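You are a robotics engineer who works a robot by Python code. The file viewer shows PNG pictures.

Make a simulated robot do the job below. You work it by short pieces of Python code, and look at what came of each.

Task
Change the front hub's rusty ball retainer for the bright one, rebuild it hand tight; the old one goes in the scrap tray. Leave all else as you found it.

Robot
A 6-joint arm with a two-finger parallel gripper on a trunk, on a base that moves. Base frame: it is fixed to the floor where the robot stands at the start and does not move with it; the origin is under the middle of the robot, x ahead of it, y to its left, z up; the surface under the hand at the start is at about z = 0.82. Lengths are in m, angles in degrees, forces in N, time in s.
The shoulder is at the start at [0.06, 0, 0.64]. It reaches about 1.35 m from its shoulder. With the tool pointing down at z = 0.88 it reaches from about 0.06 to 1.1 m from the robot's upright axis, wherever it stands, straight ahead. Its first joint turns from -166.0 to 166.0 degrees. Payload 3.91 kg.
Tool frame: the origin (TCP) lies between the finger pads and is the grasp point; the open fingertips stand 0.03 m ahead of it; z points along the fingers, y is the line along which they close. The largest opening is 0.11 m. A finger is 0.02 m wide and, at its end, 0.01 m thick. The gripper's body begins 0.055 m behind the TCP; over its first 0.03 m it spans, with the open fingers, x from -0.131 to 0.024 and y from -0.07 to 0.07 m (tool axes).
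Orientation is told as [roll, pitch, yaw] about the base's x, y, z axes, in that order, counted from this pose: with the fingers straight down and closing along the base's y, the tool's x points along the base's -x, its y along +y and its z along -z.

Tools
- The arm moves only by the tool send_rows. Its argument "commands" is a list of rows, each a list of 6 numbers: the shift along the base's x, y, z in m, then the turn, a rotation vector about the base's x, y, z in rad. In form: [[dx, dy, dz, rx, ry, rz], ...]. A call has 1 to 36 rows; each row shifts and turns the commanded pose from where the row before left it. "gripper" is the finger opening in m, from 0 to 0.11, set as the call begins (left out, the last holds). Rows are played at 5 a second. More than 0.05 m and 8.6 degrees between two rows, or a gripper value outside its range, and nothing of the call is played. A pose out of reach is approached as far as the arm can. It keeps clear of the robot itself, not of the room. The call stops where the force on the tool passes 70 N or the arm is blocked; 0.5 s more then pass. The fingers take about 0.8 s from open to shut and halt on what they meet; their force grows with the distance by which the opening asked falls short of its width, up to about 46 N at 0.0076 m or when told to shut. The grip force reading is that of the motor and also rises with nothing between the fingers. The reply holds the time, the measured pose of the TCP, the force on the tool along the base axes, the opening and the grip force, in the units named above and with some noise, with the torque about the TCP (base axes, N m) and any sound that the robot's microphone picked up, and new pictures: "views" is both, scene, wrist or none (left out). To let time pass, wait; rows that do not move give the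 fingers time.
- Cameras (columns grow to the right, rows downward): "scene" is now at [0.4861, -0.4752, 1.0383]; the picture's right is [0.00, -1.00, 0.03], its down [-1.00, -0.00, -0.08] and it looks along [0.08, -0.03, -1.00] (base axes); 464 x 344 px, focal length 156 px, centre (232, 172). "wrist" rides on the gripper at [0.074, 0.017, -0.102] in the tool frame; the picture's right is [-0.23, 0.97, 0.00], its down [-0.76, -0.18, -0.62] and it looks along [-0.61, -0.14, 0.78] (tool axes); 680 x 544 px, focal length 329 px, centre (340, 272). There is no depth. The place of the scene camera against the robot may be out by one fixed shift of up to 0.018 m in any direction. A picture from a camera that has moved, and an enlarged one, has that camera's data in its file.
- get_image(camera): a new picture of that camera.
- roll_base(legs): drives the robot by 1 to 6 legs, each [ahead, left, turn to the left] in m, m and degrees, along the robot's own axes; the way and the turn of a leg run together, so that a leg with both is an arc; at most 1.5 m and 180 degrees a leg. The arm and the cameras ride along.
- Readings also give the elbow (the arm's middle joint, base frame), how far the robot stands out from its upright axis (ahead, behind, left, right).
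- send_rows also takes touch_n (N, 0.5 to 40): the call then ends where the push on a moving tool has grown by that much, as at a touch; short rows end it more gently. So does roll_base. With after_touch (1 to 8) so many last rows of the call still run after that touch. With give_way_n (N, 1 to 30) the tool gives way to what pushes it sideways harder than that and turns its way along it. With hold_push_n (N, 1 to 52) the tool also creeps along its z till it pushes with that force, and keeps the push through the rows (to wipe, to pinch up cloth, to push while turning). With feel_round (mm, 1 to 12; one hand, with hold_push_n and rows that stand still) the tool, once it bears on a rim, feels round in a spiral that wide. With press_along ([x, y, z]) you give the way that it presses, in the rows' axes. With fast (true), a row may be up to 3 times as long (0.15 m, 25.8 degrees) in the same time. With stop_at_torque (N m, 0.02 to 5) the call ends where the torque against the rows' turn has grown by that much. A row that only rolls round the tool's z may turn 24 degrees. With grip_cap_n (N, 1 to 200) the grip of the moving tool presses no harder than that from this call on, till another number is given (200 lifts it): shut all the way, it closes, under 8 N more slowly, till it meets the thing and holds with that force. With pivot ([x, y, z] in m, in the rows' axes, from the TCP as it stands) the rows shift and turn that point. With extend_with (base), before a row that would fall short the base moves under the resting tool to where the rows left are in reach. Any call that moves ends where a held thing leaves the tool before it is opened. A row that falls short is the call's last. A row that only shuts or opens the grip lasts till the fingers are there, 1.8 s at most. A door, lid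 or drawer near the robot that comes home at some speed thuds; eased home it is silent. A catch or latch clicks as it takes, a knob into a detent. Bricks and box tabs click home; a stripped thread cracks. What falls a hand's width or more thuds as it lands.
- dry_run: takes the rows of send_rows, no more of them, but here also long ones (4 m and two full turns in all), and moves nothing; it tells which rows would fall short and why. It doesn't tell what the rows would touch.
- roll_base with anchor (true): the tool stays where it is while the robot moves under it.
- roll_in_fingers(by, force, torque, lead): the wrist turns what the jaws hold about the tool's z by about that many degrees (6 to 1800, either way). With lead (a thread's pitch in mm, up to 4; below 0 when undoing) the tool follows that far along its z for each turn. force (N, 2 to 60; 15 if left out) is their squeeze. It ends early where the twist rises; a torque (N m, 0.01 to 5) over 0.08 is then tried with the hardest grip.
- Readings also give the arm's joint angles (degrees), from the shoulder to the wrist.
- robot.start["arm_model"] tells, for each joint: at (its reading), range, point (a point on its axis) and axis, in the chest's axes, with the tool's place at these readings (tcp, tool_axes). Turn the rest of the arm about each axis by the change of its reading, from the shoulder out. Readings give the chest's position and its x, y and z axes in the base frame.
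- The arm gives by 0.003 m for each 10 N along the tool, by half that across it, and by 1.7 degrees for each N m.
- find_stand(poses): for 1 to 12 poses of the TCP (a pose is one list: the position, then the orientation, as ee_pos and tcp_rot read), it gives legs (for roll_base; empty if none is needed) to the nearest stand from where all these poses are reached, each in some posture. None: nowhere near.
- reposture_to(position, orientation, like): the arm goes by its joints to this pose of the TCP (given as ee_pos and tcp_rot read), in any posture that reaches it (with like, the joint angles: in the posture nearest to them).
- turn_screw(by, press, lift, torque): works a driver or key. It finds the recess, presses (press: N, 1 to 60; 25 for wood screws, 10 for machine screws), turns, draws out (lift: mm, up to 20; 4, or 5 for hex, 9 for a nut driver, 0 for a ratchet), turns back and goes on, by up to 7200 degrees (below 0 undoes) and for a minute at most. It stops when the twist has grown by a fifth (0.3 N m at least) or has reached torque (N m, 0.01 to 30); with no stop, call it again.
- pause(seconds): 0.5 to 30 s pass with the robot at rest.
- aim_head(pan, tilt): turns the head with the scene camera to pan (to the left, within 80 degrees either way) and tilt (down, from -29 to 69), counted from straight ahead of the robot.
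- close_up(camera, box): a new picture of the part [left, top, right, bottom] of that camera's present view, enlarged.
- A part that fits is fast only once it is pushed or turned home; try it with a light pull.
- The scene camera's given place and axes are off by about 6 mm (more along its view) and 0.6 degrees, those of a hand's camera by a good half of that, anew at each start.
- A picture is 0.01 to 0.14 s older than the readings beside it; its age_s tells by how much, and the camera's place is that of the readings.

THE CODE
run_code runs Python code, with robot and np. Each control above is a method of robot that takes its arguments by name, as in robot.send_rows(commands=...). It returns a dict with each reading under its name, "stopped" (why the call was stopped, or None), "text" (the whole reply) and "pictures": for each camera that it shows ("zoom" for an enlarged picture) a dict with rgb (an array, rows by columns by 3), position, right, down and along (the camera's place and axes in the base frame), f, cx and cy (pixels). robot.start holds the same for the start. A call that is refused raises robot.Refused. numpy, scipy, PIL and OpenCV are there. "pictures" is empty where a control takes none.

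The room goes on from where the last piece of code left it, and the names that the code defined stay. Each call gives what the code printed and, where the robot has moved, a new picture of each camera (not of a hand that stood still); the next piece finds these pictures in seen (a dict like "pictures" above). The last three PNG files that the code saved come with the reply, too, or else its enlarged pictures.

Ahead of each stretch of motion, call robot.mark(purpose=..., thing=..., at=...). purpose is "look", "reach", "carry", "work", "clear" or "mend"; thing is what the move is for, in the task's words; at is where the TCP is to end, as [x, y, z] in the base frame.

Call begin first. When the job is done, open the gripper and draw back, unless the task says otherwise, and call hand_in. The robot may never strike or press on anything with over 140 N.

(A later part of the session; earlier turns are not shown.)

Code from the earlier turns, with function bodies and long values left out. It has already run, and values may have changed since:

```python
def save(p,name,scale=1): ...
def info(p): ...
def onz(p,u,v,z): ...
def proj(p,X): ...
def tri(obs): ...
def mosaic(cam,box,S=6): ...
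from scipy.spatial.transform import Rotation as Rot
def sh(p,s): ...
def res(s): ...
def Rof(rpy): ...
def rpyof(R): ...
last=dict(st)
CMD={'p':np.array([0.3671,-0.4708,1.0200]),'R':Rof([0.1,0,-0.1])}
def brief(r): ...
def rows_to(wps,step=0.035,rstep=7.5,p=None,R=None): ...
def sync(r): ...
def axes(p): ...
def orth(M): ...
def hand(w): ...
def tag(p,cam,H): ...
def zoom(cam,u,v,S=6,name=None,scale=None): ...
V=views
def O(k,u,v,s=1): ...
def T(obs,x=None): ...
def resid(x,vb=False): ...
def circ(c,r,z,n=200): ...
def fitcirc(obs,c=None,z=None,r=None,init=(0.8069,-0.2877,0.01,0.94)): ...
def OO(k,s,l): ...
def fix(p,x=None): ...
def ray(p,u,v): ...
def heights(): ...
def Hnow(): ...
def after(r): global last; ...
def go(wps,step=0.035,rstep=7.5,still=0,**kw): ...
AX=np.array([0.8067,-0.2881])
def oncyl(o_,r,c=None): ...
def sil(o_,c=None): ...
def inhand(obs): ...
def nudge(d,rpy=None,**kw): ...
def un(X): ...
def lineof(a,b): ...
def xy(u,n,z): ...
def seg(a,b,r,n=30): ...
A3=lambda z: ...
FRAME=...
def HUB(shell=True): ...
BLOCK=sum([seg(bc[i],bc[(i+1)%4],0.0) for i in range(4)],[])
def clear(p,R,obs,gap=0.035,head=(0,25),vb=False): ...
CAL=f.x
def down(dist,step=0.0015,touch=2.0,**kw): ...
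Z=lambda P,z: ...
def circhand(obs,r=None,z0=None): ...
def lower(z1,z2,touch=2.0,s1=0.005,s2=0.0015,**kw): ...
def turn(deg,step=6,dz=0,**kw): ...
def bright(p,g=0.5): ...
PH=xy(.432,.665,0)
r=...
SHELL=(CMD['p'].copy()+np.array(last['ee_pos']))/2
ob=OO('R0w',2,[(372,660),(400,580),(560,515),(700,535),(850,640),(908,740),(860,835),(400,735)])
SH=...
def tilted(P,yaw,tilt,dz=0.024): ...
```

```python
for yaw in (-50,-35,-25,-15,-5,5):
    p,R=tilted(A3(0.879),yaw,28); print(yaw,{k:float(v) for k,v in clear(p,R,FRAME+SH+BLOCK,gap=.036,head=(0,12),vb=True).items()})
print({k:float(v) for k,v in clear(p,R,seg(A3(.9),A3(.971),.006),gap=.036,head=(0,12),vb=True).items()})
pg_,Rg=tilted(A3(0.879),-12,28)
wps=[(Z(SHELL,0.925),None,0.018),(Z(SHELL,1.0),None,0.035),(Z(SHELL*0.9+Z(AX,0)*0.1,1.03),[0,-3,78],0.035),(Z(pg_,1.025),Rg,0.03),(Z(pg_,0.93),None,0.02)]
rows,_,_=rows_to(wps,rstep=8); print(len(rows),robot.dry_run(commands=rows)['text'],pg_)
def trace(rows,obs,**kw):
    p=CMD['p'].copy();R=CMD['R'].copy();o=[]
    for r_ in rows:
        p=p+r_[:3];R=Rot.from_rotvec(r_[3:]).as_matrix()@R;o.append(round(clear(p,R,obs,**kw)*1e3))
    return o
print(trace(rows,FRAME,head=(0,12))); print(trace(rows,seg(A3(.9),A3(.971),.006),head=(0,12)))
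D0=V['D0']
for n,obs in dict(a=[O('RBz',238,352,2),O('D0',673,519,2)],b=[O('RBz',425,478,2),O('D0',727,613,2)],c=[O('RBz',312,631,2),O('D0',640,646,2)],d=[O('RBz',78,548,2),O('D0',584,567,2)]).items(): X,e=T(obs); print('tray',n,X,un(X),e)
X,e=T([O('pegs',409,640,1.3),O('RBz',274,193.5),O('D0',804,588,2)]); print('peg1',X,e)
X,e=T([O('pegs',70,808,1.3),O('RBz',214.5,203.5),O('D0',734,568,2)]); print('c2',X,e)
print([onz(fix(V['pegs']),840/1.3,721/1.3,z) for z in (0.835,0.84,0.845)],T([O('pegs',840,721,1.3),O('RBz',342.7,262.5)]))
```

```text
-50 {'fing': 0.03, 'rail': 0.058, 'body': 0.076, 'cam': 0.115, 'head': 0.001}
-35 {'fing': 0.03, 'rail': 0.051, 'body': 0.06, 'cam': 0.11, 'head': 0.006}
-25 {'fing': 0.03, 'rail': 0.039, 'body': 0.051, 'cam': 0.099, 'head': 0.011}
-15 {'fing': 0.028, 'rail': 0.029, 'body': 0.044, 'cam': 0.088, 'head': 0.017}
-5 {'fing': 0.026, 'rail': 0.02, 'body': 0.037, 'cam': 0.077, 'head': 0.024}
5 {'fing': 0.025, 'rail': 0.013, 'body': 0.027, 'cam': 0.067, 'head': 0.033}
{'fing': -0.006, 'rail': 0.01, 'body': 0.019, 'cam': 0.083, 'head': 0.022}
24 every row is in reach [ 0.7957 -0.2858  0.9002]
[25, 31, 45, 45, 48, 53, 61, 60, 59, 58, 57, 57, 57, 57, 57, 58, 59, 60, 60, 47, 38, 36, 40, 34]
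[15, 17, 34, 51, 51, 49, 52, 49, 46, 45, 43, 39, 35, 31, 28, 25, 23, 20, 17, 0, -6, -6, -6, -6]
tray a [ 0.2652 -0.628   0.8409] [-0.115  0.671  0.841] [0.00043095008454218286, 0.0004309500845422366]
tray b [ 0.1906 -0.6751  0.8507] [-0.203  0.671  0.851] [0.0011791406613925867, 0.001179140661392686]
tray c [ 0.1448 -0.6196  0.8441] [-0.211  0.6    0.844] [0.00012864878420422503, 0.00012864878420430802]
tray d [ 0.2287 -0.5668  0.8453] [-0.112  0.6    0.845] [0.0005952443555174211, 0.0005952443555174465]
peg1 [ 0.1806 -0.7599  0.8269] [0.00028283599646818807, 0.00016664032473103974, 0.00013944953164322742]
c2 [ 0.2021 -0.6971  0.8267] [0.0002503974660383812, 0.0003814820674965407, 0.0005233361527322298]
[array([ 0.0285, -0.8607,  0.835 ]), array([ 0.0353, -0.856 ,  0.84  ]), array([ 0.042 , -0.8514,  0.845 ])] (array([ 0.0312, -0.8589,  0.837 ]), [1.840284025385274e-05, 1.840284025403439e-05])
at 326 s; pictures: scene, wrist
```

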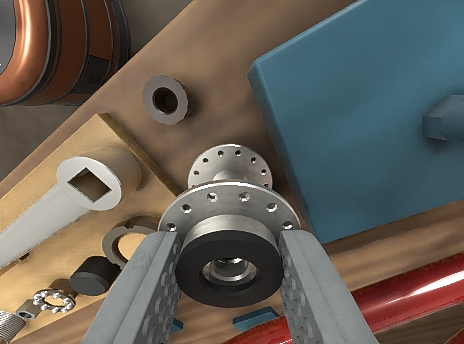

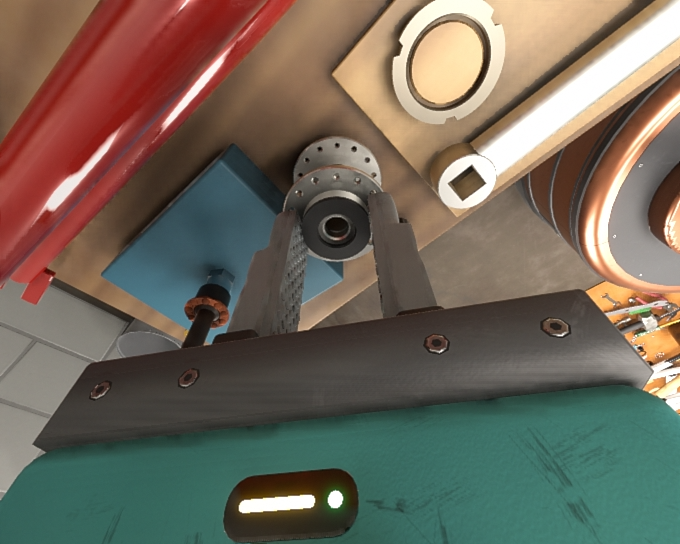

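```python
robot.mark(purpose='clear',thing="front hub's shell",at=list(Z(SHELL,1.0)))
r=go([],still=1,gripper=0.039)
pg_,Rg=tilted([0.8069,-0.2881,0.8788],-8,28)
robot.mark(purpose='reach',thing="rusty ball retainer",at=list(pg_))
robot.aim_head(pan=0,tilt=12)
wps=[(Z(SHELL,0.925),None,0.018),(Z(SHELL,1.0),None,0.035),(Z(SHELL*0.9+Z(AX,0)*0.1,1.03),[0,-3,78],0.035),(Z(pg_,1.025),Rg,0.03),(Z(pg_,0.935),None,0.02)]
r=go(wps,rstep=8)
V['R1w']=zoom('wrist',340,200,3,'a.png',1.3)
print(proj(fix(V['R1w']),[[0.8069,-0.2881,0.8793]])*1.3)
```

```text
clock: 326.6 | ee_pos: [0.7236, -0.3282, 0.9073] | tcp_rot: [0.0, 0.0, 90.2] | contact_force: [0.6, 0.2, 0.1] | mean force: [0.12, -0.12, -0.37] | moment: [-0.01, 0.02, -0.01] | finger_gap: 0.0394 | gripper_force: 0.2 | joint angles: [26.5, 14.5, 0.0, 89.4, 0.0, 75.9, -116.7] | joints allow a turn about the tool's z of: [280.0, -50.0] | head pan, tilt: [0.1, 25.0] | stopped: None
   H [ 0.7231 -0.3286  0.9055] [ 0.07 -0.01 90.19]
clock: 333.0 | ee_pos: [0.7937, -0.2871, 0.936] | tcp_rot: [-0.1, -27.7, -8.3] | contact_force: [-0.3, -0.7, 1.1] | moment: [0.0, 0.0, -0.02] | finger_gap: 0.0394 | gripper_force: 0.1 | joint angles: [23.0, 10.2, 0.0, 94.6, 9.1, 48.4, -19.1] | joints allow a turn about the tool's z of: [190.0, -150.0] | head pan, tilt: [0.1, 11.9] | stopped: None
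   H [ 0.7961 -0.2854  0.9358] [  0.03 -27.79  -8.28]
[[392.047  224.0176]]
at 333 s; pictures: scene, wrist, a.png
```

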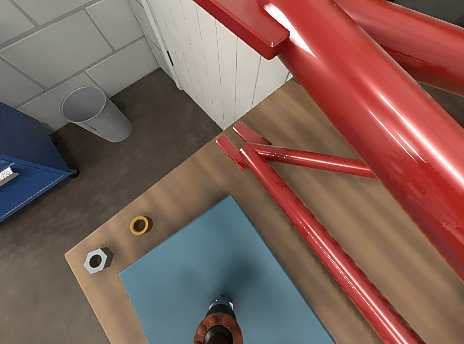

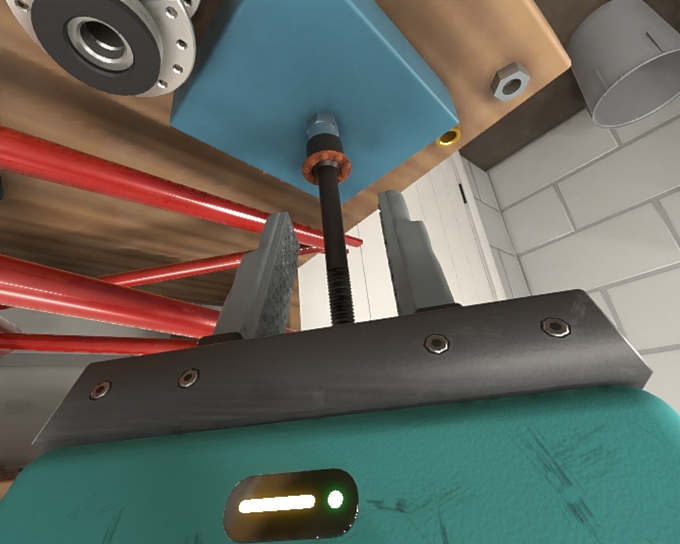

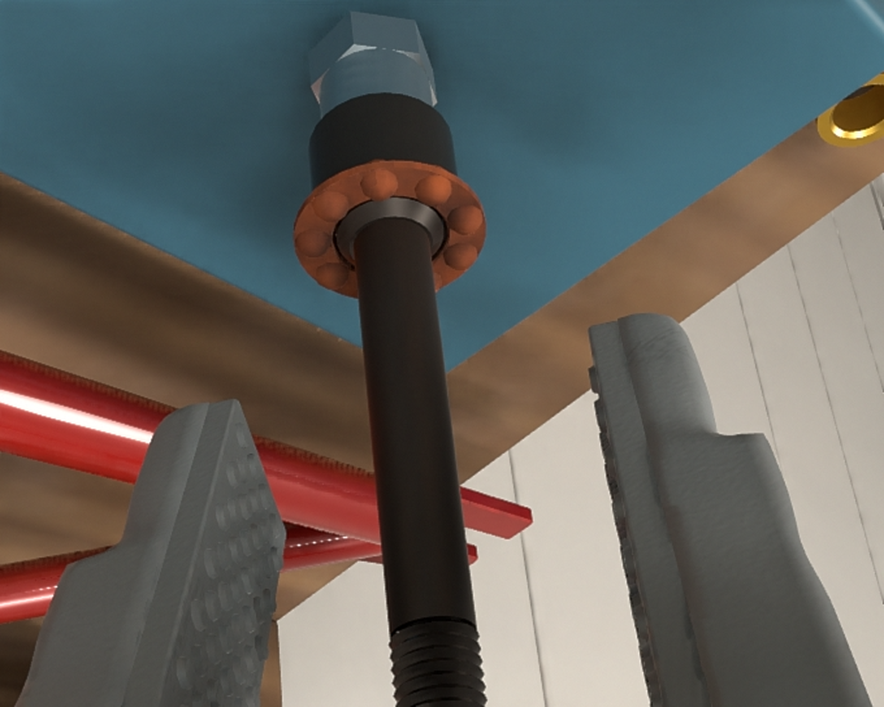

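```python
V['R1s']=zoom('scene',218,325,6); save(bright(V['R1s'],0.7),'a.png',1.5)
```

```text
at 333 s; pictures: a.png
```

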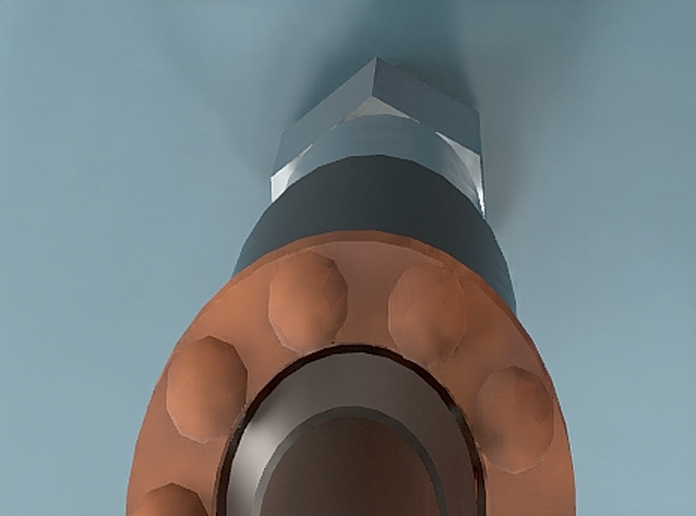

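```python
X,h=circhand(OO('R1w',1.3,[(294,237),(487,225),(388,165),(325,184),(458,181),(345,295)])+OO('R1s',1.5,[(127,505),(576,505),(360,241),(175,350),(538,350)]),z0=0.88)
assert np.linalg.norm(X-[0.8069,-0.2881,0.8793])<0.003
RING=X-[0,0,0.0005]
pg_,Rg=tilted(RING,-8,28)
r=go([(Z(pg_,pg_[2]+0.01),Rg,0.005),(pg_,None,0.0035)],touch_n=4,gripper=0.034)
V['R2w']=zoom('wrist',340,215,6,'a.png',1)
if not r['stopped']:
    r=go([],still=3,gripper=0.0,grip_cap_n=12)
    V['R3w']=zoom('wrist',340,215,6,'b.png',1)
```

```text
world [ 0.8084 -0.289   0.8798] hand [ 0.0149 -0.0018  0.0554] diam 0.0247 [-0.2  -0.04 -0.01  0.16 -0.06  0.05  0.04 -0.04 -0.14  0.07  0.18]
clock: 335.5 | ee_pos: [0.7957, -0.2881, 0.9064] | tcp_rot: [0.1, -27.8, -7.9] | contact_force: [-1.0, 0.4, 1.6] | moment: [-0.04, -0.08, -0.02] | finger_gap: 0.0346 | gripper_force: 0.0 | joint angles: [23.2, 11.0, 0.0, 96.7, 10.0, 45.6, -20.7] | joints allow a turn about the tool's z of: [190.0, -150.0] | head pan, tilt: [0.1, 11.9] | stopped in row 9: the force on the tool changed by as much as was asked; the commanded pose now lies on the row's line, as far along as the tool got | stopped: stopped in row 9: the force on the tool changed by as much as was asked; the commanded pose now lies on the row's line, as far along as the tool got
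   H [ 0.7971 -0.2865  0.907 ] [  0.12 -27.77  -8.  ]
at 335 s; pictures: scene, wrist, a.png
```

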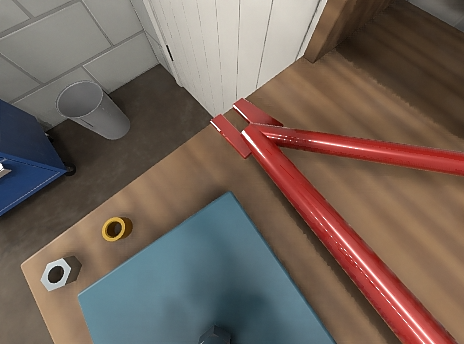

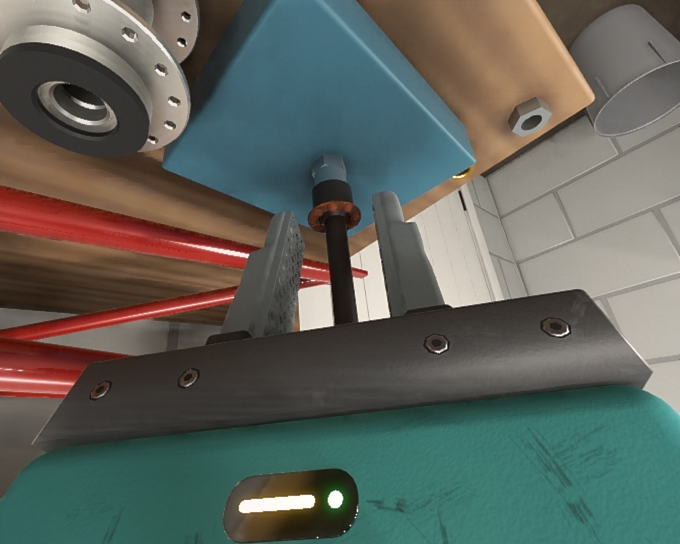

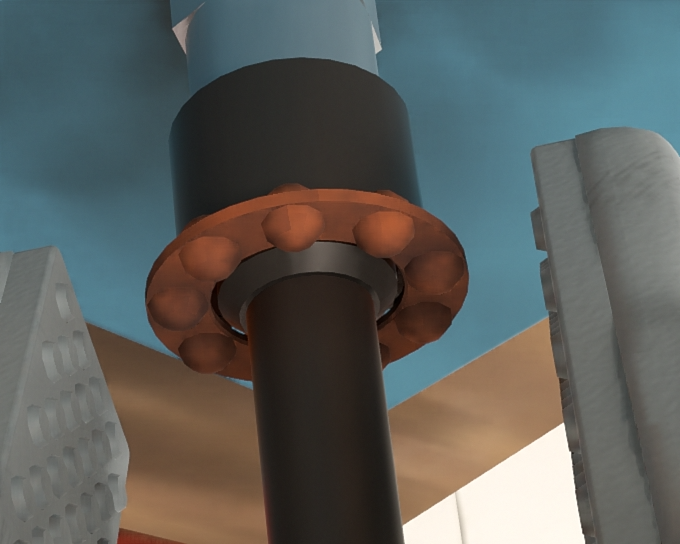

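```python
pg_,Rg=tilted(RING,-10,42,0.0245)
print({k:float(v) for k,v in clear(pg_,Rg,FRAME+SH+BLOCK,gap=.036,head=(0,0),vb=True).items()})
robot.mark(purpose='reach',thing="rusty ball retainer",at=list(pg_))
r=robot.aim_head(pan=0,tilt=0); brief(r)
pm,Rm=tilted(RING+[0,0,0.004],-9,35,0.0245)
r=go([(pm,Rm,0.004),(pg_,Rg,0.004)],rstep=2.5,touch_n=4)
V['R2w']=zoom('wrist',340,215,6,'a.png',1)
print(proj(fix(V['R2w']),[RING]))
```

```text
{'fing': 0.028, 'rail': 0.033, 'body': 0.046, 'cam': 0.066, 'head': 0.033}
clock: 336.6 | ee_pos: [0.7958, -0.2882, 0.9065] | tcp_rot: [0.1, -27.7, -7.9] | contact_force: [0.4, 0.4, 0.9] | moment: [-0.02, -0.03, 0.01] | finger_gap: 0.0346 | gripper_force: 0.1 | joint angles: [23.2, 11.0, 0.0, 96.7, 10.0, 45.7, -20.7] | head pan, tilt: [0.1, 0.0] | stopped: None
clock: 338.4 | ee_pos: [0.7912, -0.2883, 0.8964] | tcp_rot: [0.1, -42.1, -10.2] | contact_force: [0.5, -0.5, -0.3] | moment: [0.0, 0.02, 0.0] | finger_gap: 0.0346 | gripper_force: 0.1 | joint angles: [23.9, 7.7, 0.0, 105.1, 20.5, 27.3, -28.6] | joints allow a turn about the tool's z of: [200.0, -140.0] | head pan, tilt: [0.1, 0.0] | stopped: None
   H [ 0.793  -0.2869  0.8965] [  0.05 -42.03 -10.12]
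[[324.9552 355.0945]]
at 338 s; pictures: scene, wrist, a.png
```

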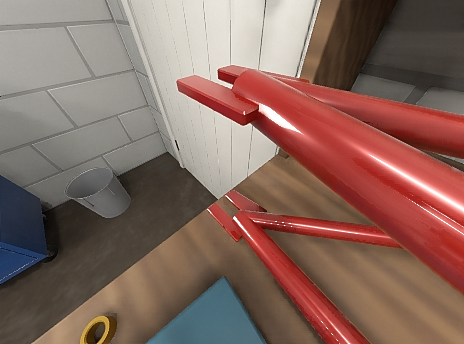

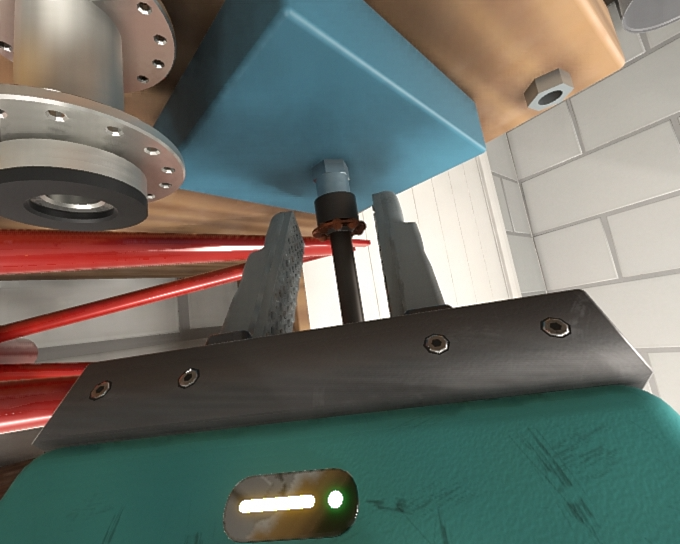

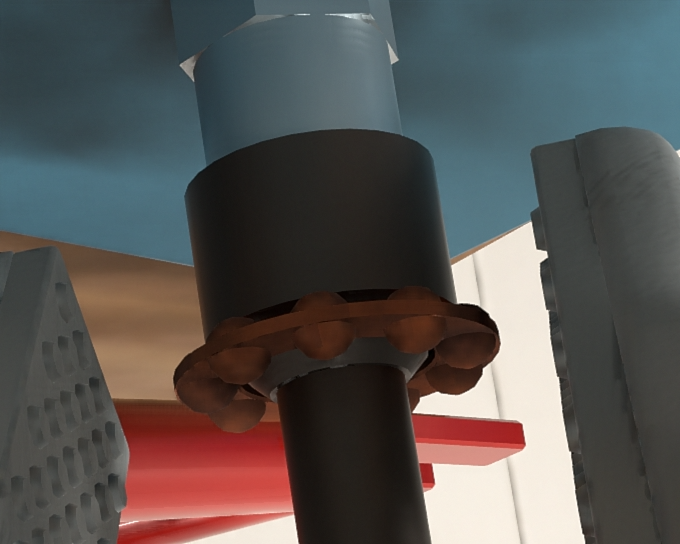

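```python
def ringhand(k,a,b,s=1,D=0.0245):
    p=fix(V[k]); o,d1=ray(p,a[0]/s,a[1]/s); _,d2=ray(p,b[0]/s,b[1]/s); ang=np.arccos(d1@d2); d=(d1+d2)/np.linalg.norm(d1+d2)
    X=o+d*(D/2)/np.sin(ang/2); Hp,HR=V[k]['H']; print('ring',X,'hand',HR.T@(X-Hp)); return X,HR.T@(X-Hp)
X,h=ringhand('R2w',(174,385),(501,342))
r=nudge([0,h[1],0])
r=go([],still=3,gripper=0.0,grip_cap_n=12)
V['R3w']=zoom('wrist',340,215,6,'a.png',1)
RG0=(CMD['p'].copy(),np.array(last['ee_pos']),CMD['R'].copy())
TRAY=xy(-.16,.636,0)
robot.mark(purpose='carry',thing="rusty ball retainer",at=list(Z(TRAY,0.86)))
if 0.021<r['finger_gap']<0.026:
    r=go([(CMD['p']+[0,0,0.006],None,0.002),(CMD['p']+[0,0,0.03],None,0.005)],touch_n=4)
    V['R4w']=zoom('wrist',340,215,6,'b.png',1)
```

```text
ring [ 0.8094 -0.2884  0.8798] hand [-0.0011  0.0013  0.0234]
clock: 339.0 | ee_pos: [0.791, -0.2869, 0.896] | tcp_rot: [0.0, -42.1, -10.2] | contact_force: [0.8, 0.6, -0.3] | moment: [0.01, 0.0, 0.01] | finger_gap: 0.0346 | gripper_force: 0.0 | joint angles: [23.8, 7.7, 0.0, 105.1, 20.3, 27.3, -28.4] | joints allow a turn about the tool's z of: [200.0, -140.0] | head pan, tilt: [0.1, 0.0] | stopped: None
   H [ 0.7917 -0.2868  0.8963] [  0.12 -42.03 -10.22]
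clock: 340.6 | ee_pos: [0.7914, -0.2865, 0.8959] | tcp_rot: [0.0, -42.2, -10.2] | contact_force: [-0.3, -0.6, -0.4] | mean force: [0.12, -0.06, 0.0] | moment: [-0.02, 0.01, 0.0] | finger_gap: 0.0236 | gripper_force: 12.6 | joint angles: [23.8, 7.7, 0.0, 105.2, 20.4, 27.0, -28.5] | joints allow a turn about the tool's z of: [200.0, -140.0] | head pan, tilt: [0.1, 0.0] | stopped: None
   H [ 0.7922 -0.2863  0.8962] [  0.12 -42.22 -10.23]
clock: 342.7 | ee_pos: [0.7918, -0.287, 0.9268] | tcp_rot: [0.0, -42.2, -10.2] | contact_force: [-0.6, -0.1, -0.4] | moment: [-0.04, -0.05, -0.01] | finger_gap: 0.0236 | gripper_force: 13.1 | joint angles: [23.8, 6.9, 0.0, 102.9, 18.6, 30.0, -26.4] | joints allow a turn about the tool's z of: [200.0, -140.0] | head pan, tilt: [0.1, 0.0] | stopped: None
   H [ 0.7923 -0.285   0.9268] [  0.15 -42.19 -10.19]
at 343 s; pictures: scene, wrist, a.png, b.png
```

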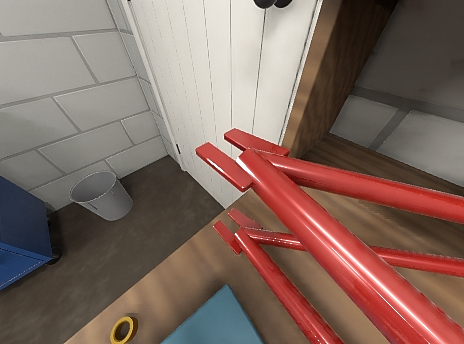

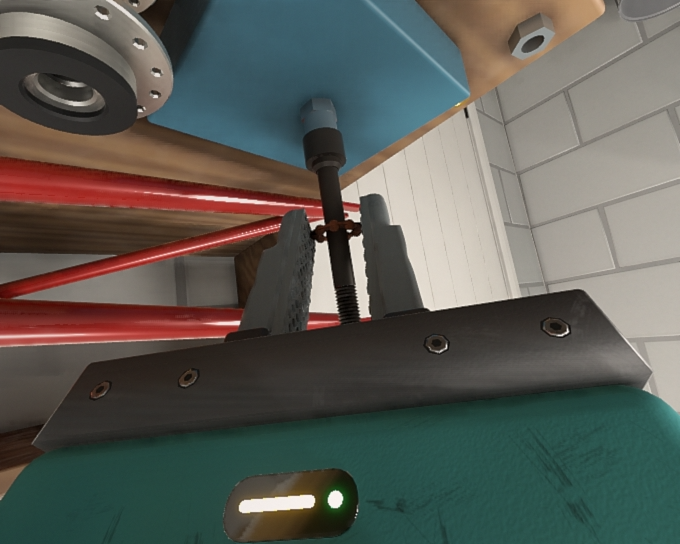

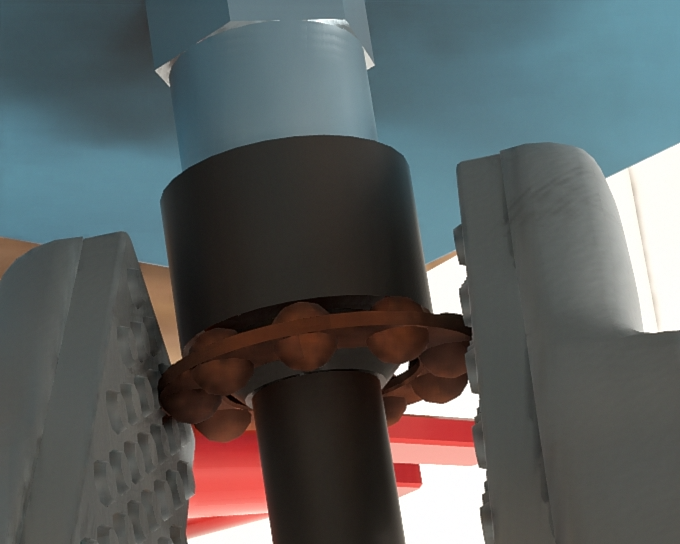

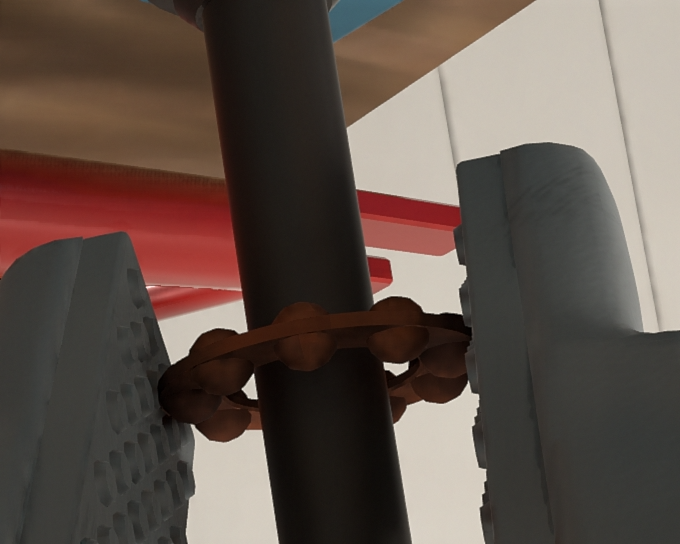

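```python
pt_,Rt_=tilted(Z(TRAY,0.895),-68,42,0.0245)
p=CMD['p'].copy()
PULL=seg(np.array([.4425,-.514,.83]),np.array([.4425,-.514,.975]),.013)
SHELF=seg(xy(-.6,.857,1.017),xy(.65,.857,1.017),0,120)
wps=[(Z(p,1.012),None,0.009),(Z(p,1.03),None,0.018),(xy(.47,.65,1.048),[0,-42,-14],0.035),(xy(.04,.625,1.04),[0,-42,-52],0.046),(xy(-.11,.62,0.98),[0,-42,-65],0.044),(pt_,Rt_,0.03)]
rows,_,_=rows_to(wps); print(len(rows),robot.dry_run(commands=rows)['text']); print(trace(rows,FRAME+PULL+SHELF,head=(0,0)))
assert min(trace(rows,FRAME+PULL+SHELF,head=(0,0)))>15 and len(rows)<=36
r=go(wps)
Hc=Hnow(); V['T1s']=tag(robot.get_image(camera='scene')['pictures']['scene'],'scene',Hc); V['T1w']=tag(robot.get_image(camera='wrist')['pictures']['wrist'],'wrist',Hc)
save(V['T1s'],'a.png',2)
```

```text
30 every row is in reach
[44, 40, 37, 36, 36, 37, 40, 44, 49, 53, 64, 74, 85, 83, 81, 72, 79, 94, 84, 47, 30, 37, 43, 58, 88, 125, 147, 153, 151, 151]
clock: 349.1 | ee_pos: [0.199, -0.608, 0.9123] | tcp_rot: [-0.1, -42.1, -67.9] | contact_force: [0.3, -0.4, -0.2] | moment: [-0.02, -0.02, 0.0] | finger_gap: 0.0236 | gripper_force: 12.3 | joint angles: [79.8, -8.0, 0.0, 120.5, 17.6, 27.0, -24.6] | joints allow a turn about the tool's z of: [190.0, -150.0] | head pan, tilt: [0.1, 0.0] | stopped: None
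   H [ 0.1986 -0.6075  0.9124] [ -0.05 -42.03 -67.93]
at 349 s; pictures: scene, wrist, a.png
```

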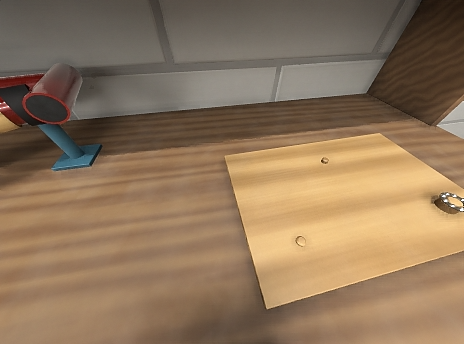

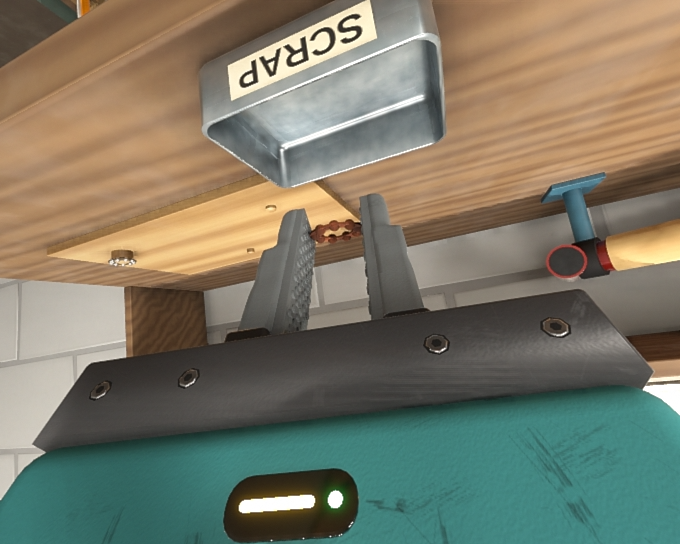

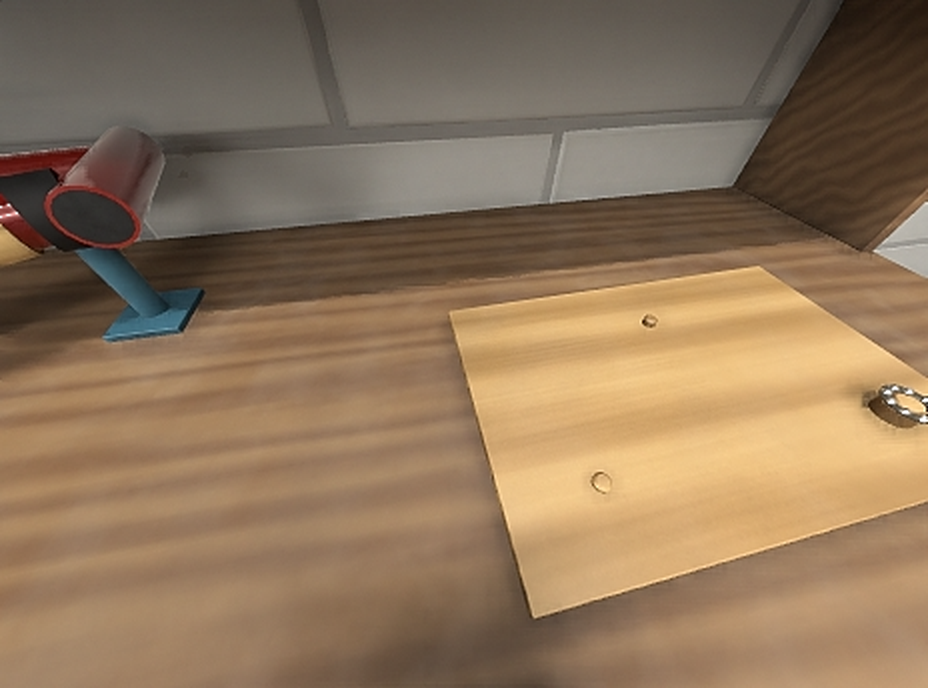

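```python
for n,obs in dict(a=[O('RBz',238,352,2),O('D0',673,519,2),O('T1w',442,138)],b=[O('RBz',425,478,2),O('D0',727,613,2),O('T1w',286,187)],c=[O('RBz',312,631,2),O('D0',640,646,2),O('T1w',204,130)],d=[O('RBz',78,548,2),O('D0',584,567,2),O('T1w',434,37)]).items(): X,e=T(obs); print('tray',n,un(X),np.round(e,4))
V['K0w']=zoom('wrist',122,258,6,'a.png',1.5); V['K0s']=zoom('scene',450,203,6,'b.png',2)
```

```text
tray a [-0.109  0.672  0.847] [0.001  0.002  0.0012]
tray b [-0.203  0.671  0.85 ] [0.0011 0.0013 0.0007]
tray c [-0.203  0.602  0.85 ] [0.0013 0.0013 0.0005]
tray d [-0.109  0.602  0.849] [0.0008 0.0015 0.0007]
at 349 s; pictures: a.png, b.png
```

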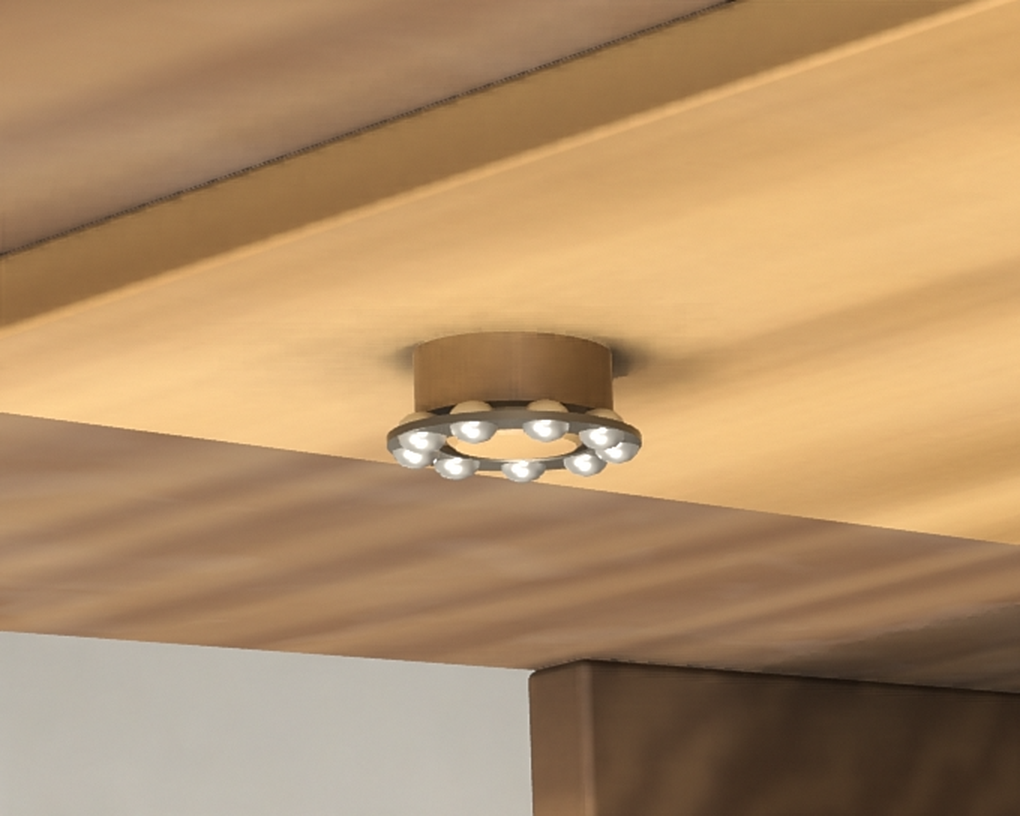

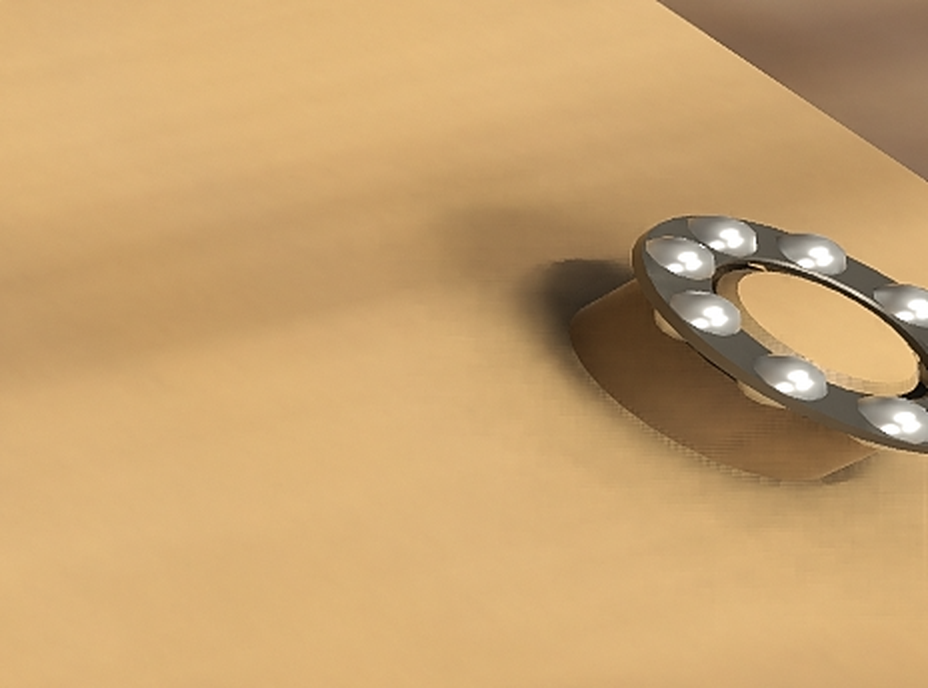

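```python
KR,e=T([O('pegs',840,721,1.3),O('RBz',342.7,262.5),O('K0w',514,441,1.5),O('K0s',819,329,2)]); print(KR,un(KR),e)
p=fix(V['K0w']); print('diam',np.linalg.norm(KR-p['position'])*np.arccos(ray(p,387/1.5,438/1.5)[1]@ray(p,642/1.5,438/1.5)[1]))
print('pedestal',sil(O('K0w',413,370,1.5),KR[:2]),sil(O('K0w',613,370,1.5),KR[:2]),oncyl(O('K0w',512,332,1.5),0.0095,KR[:2]))
pt_,Rt_=tilted(xy(-.156,.644,0.8365),-68,42,0.0245)
r=go([(Z(pt_,pt_[2]+0.03),Rt_,0.005),(pt_,None,0.004)],touch_n=3)
V['T2w']=zoom('wrist',340,215,2,'a.png',1)
```

```text
[ 0.0327 -0.8591  0.8383] [-0.435  0.741  0.838] [0.001175857134504142, 0.0013492836246556306, 0.000494063013117349, 0.0026382652148095537]
diam 0.024630143818120363
pedestal (np.float64(0.0099), np.float64(0.8302)) (np.float64(0.0095), np.float64(0.8301)) [ 0.0357 -0.85    0.8282]
clock: 352.4 | ee_pos: [0.2096, -0.6112, 0.8541] | tcp_rot: [-0.2, -42.1, -67.9] | contact_force: [-0.2, 1.0, 0.1] | moment: [-0.02, -0.02, 0.0] | finger_gap: 0.0236 | gripper_force: 12.5 | joint angles: [78.5, -5.2, 0.0, 124.4, 20.4, 20.3, -27.1] | joints allow a turn about the tool's z of: [200.0, -140.0] | head pan, tilt: [0.1, 0.0] | stopped: None
   H [ 0.2109 -0.6103  0.8538] [ -0.1  -42.   -67.86]
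at 352 s; pictures: scene, wrist, a.png
```

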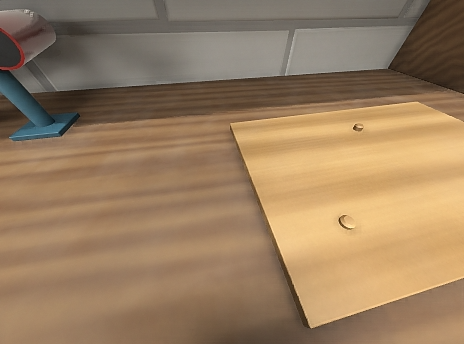

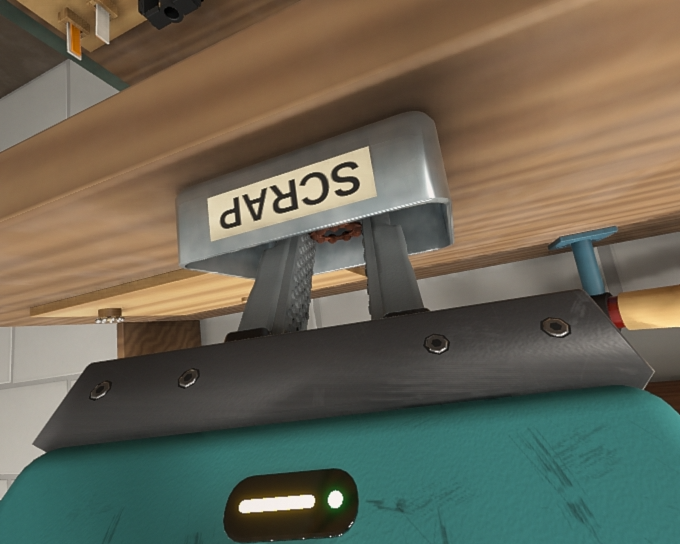

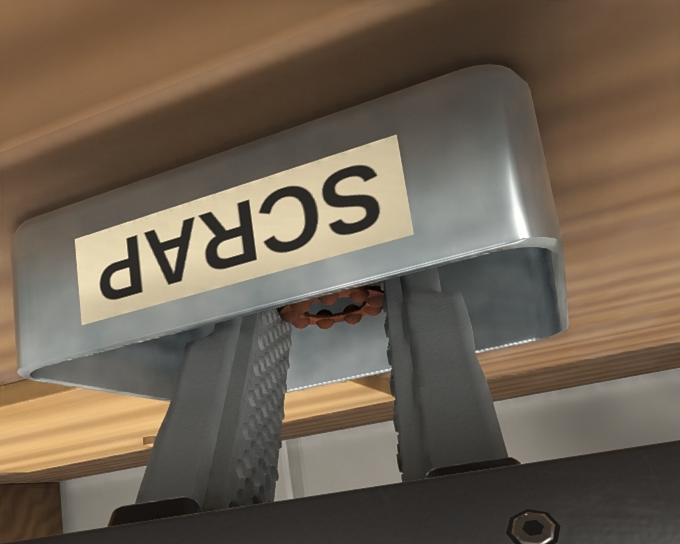

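```python
robot.mark(purpose='clear',thing="rusty ball retainer",at=list(CMD['p']+[0,0,0.06]))
r=go([],still=2,gripper=0.036)
V['T3w']=zoom('wrist',340,215,2,'c.png',1)
HOLD=np.array([0.003,0,0.0258])
def holdpose(P,yaw,tilt=42,h=None):
    R=Rof([0,-tilt,yaw]); return np.array(P)-R@(HOLD if h is None else h),R
pk,Rk=holdpose(KR,-84)
robot.mark(purpose='reach',thing="bright ball retainer",at=list(pk))
robot.aim_head(pan=0,tilt=25)
p=CMD['p'].copy()
wps=[(Z(p,0.90),None,0.023),(Z(p*0.85+pk*0.15,0.925),[0,-42,-71],0.03),(Z(p*0.15+pk*0.85,0.915),[0,-42,-82],0.04),(pk+[0,0,0.026],Rk,0.02)]
rows,_,_=rows_to(wps); print(robot.dry_run(commands=rows)['text'],trace(rows,SHELF))
r=go(wps)
V['K1w']=zoom('wrist',335,185,5,'a.png',1); V['K1s']=zoom('scene',235,262,3,'b.png',1.5)
```

```text
clock: 353.1 | ee_pos: [0.2092, -0.6115, 0.8538] | tcp_rot: [-0.2, -41.8, -67.8] | contact_force: [-0.7, 0.6, 0.0] | mean force: [-0.49, 0.1, 0.02] | moment: [0.01, 0.02, 0.0] | finger_gap: 0.0365 | gripper_force: 0.0 | joint angles: [78.5, -5.2, 0.0, 124.4, 20.3, 20.4, -27.1] | joints allow a turn about the tool's z of: [200.0, -140.0] | head pan, tilt: [0.1, 0.0] | stopped: None
   H [ 0.2104 -0.6106  0.8535] [ -0.14 -41.92 -67.83]
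every row is in reach [195, 191, 187, 177, 168, 157, 146, 135, 124, 113, 102, 100, 98, 96]
clock: 357.9 | ee_pos: [0.0294, -0.8445, 0.8855] | tcp_rot: [0.0, -41.8, -84.0] | contact_force: [0.6, 0.5, -0.2] | moment: [-0.01, 0.02, -0.04] | finger_gap: 0.0365 | gripper_force: 0.1 | joint angles: [93.6, 13.4, 0.0, 98.7, 14.4, 27.0, -20.1] | joints allow a turn about the tool's z of: [190.0, -150.0] | head pan, tilt: [0.1, 25.1] | stopped: None
   H [ 0.0299 -0.8445  0.8877] [  0.06 -41.84 -83.97]
at 358 s; pictures: scene, wrist, c.png, a.png, b.png
```

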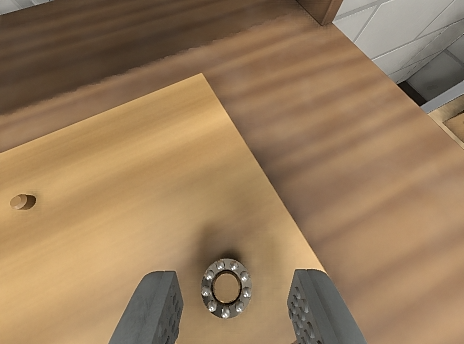

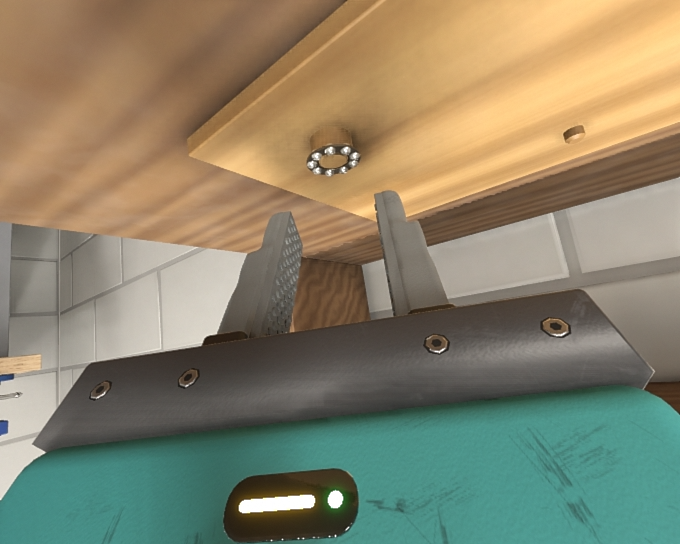

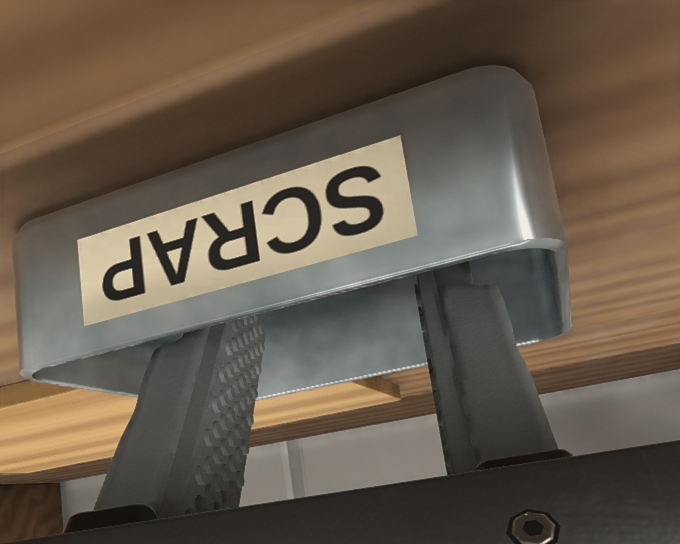

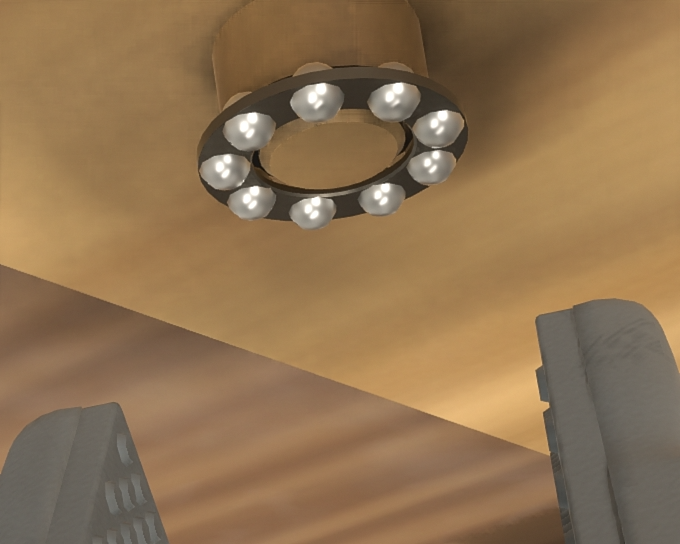

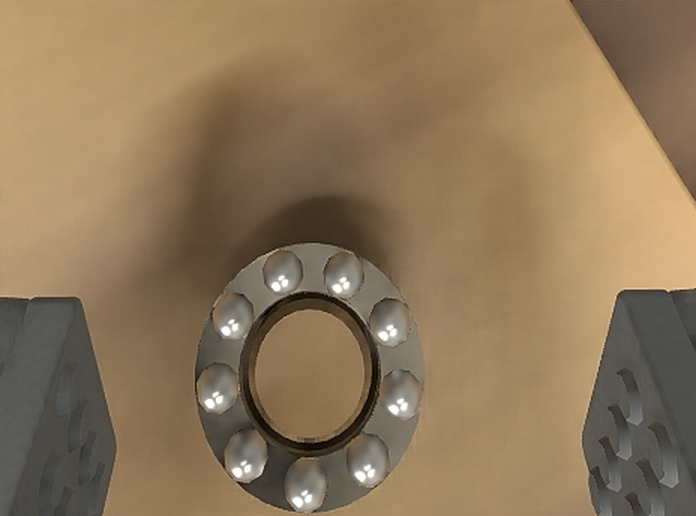

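```python
def anchor(k,s,cs,gap=None):
    gap=last['finger_gap'] if gap is None else gap
    p=V[k]; Hp,HR=p['H']; A=np.eye(3)*0.05; b=np.zeros(3); q=fix(p)
    for (u,v),sx,sy in cs:
        X=Hp+HR@np.array([sx*CAL[15],sy*(gap/2+CAL[16]),0.03]); o,d=ray(q,u/s,v/s); M=np.eye(3)-np.outer(d,d); A+=M; b+=M@(X-o)
    dlt=np.linalg.solve(A,b); p['position']=p['position']+dlt; print(k,'camera moved by (hand)',HR.T@dlt)
ob=lambda:OO('K1w',1,[(199,172),(468,130),(350,79),(280,94),(345,217),(280,219)])+OO('K1s',1.5,[(195,378),(424,378),(314,243),(228,476),(390,476),(250,264),(378,266)])
circhand(ob(),z0=0.838)
anchor('K1s',1.5,[((79,296),-1,1),((117,447),1,1),((617,290),-1,-1),((581,440),1,-1)])
X,h=circhand(ob(),z0=0.838)
KR=X-[0,0,0.0006]
pk,Rk=holdpose(KR,-84)
r=go([(pk+[0,0,0.012],Rk,0.005),(pk,None,0.003)],touch_n=3)
V['K2w']=zoom('wrist',340,215,6,'a.png',1); V['K2s']=zoom('scene',235,290,3,'b.png',1.5)
print(proj(fix(V['K2w']),[V['K2w']['H'][0]+V['K2w']['H'][1]@HOLD]))
```

```text
world [ 0.0348 -0.8582  0.8393] hand [0.0217 0.0035 0.0455] diam 0.0248 [-0.23  0.13 -0.   -0.27 -0.04 -0.26 -0.1   0.09  0.04  0.1   0.29 -0.08
  0.32]
K1s camera moved by (hand) [ 0.0027  0.0005 -0.0019]
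world [ 0.0349 -0.8555  0.8407] hand [0.0228 0.0038 0.0427] diam 0.0243 [-0.14  0.06 -0.   -0.23 -0.04 -0.22 -0.06  0.03  0.04  0.11  0.23 -0.06
  0.27]
clock: 360.0 | ee_pos: [0.0347, -0.8411, 0.8604] | tcp_rot: [0.0, -41.8, -84.0] | contact_force: [-0.1, 0.4, -0.6] | moment: [0.04, 0.0, -0.01] | finger_gap: 0.0365 | gripper_force: 0.1 | joint angles: [93.4, 13.9, 0.0, 101.0, 15.5, 24.3, -21.2] | joints allow a turn about the tool's z of: [190.0, -150.0] | head pan, tilt: [0.1, 25.1] | stopped: None
   H [ 0.034  -0.84    0.8596] [  0.07 -41.78 -83.98]
[[307.7759 303.5037]]
at 360 s; pictures: scene, wrist, a.png, b.png
```

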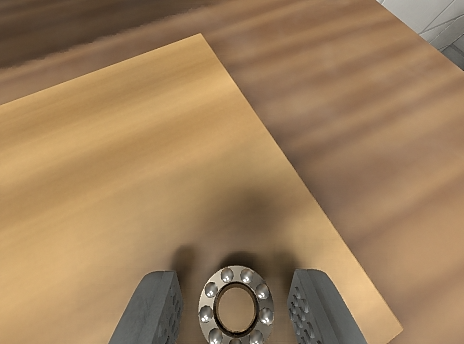

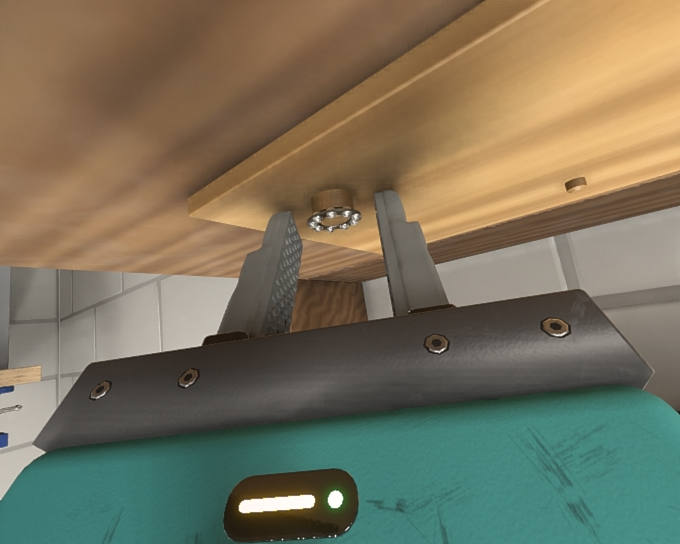

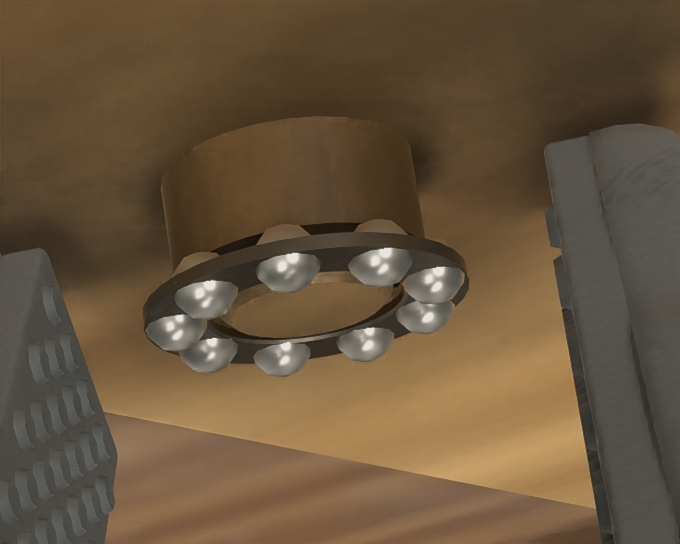

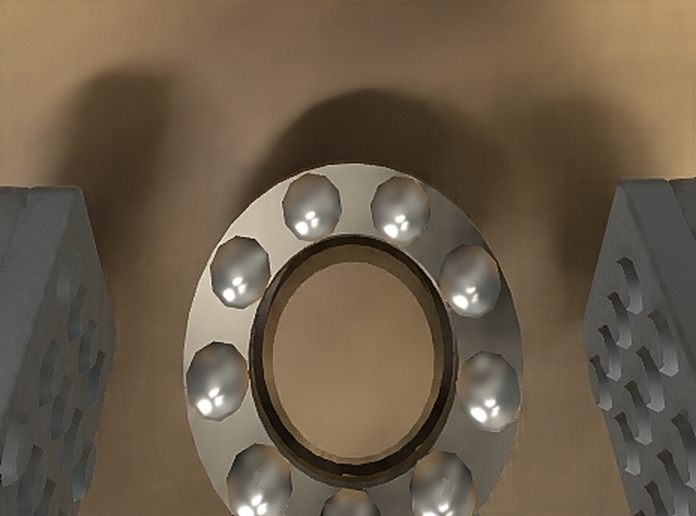

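```python
anchor('K2s',1.5,[((79,186),-1,1),((117,338),1,1),((617,180),-1,-1),((581,331),1,-1)])
X,h=circhand(OO('K2w',1,[(144,328),(469,280),(330,248),(240,262),(320,357)])+OO('K2s',1.5,[(183,370),(523,370),(357,163),(230,228),(480,232)]),z0=0.838)
assert h[2]<0.0275 and abs(h[1])<0.001
r=go([],still=3,gripper=0.0,grip_cap_n=12)
ph,Rh=holdpose(A3(0.8788),-10)
robot.mark(purpose='carry',thing="bright ball retainer",at=list(ph))
if 0.021<r['finger_gap']<0.026:
    r=go([(CMD['p']+[0,0,0.006],None,0.002),(CMD['p']+[0,0,0.02],None,0.005)],touch_n=4)
V['K3w']=zoom('wrist',340,215,6,'a.png',1); V['K3s']=zoom('scene',235,290,3,'b.png',1.5)
```

```text
K2s camera moved by (hand) [ 0.0041  0.0011 -0.0009]
world [ 0.0354 -0.8549  0.8388] hand [ 0.0027 -0.0002  0.0255] diam 0.0245 [-0.17  0.   -0.12  0.2   0.06  0.03  0.01  0.01 -0.08  0.06]
clock: 361.5 | ee_pos: [0.0348, -0.8409, 0.8617] | tcp_rot: [-0.2, -42.2, -83.9] | contact_force: [-0.5, 0.7, 0.7] | mean force: [0.17, -0.02, -0.03] | moment: [-0.02, 0.02, 0.02] | finger_gap: 0.0237 | gripper_force: 10.3 | joint angles: [93.3, 13.8, 0.0, 101.3, 15.6, 23.8, -21.3] | joints allow a turn about the tool's z of: [190.0, -150.0] | head pan, tilt: [0.1, 25.1] | stopped: None
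   H [ 0.034  -0.8396  0.8607] [ -0.13 -42.12 -83.86]
clock: 363.2 | ee_pos: [0.0331, -0.8405, 0.8794] | tcp_rot: [-0.3, -42.1, -83.8] | contact_force: [0.6, 0.9, -0.2] | moment: [0.01, 0.0, 0.01] | finger_gap: 0.0237 | gripper_force: 10.9 | joint angles: [93.4, 13.1, 0.0, 100.0, 14.6, 25.6, -20.3] | joints allow a turn about the tool's z of: [190.0, -150.0] | head pan, tilt: [0.1, 25.1] | stopped: None
   H [ 0.0335 -0.839   0.8789] [ -0.06 -42.15 -83.89]
at 363 s; pictures: scene, wrist, a.png, b.png
```

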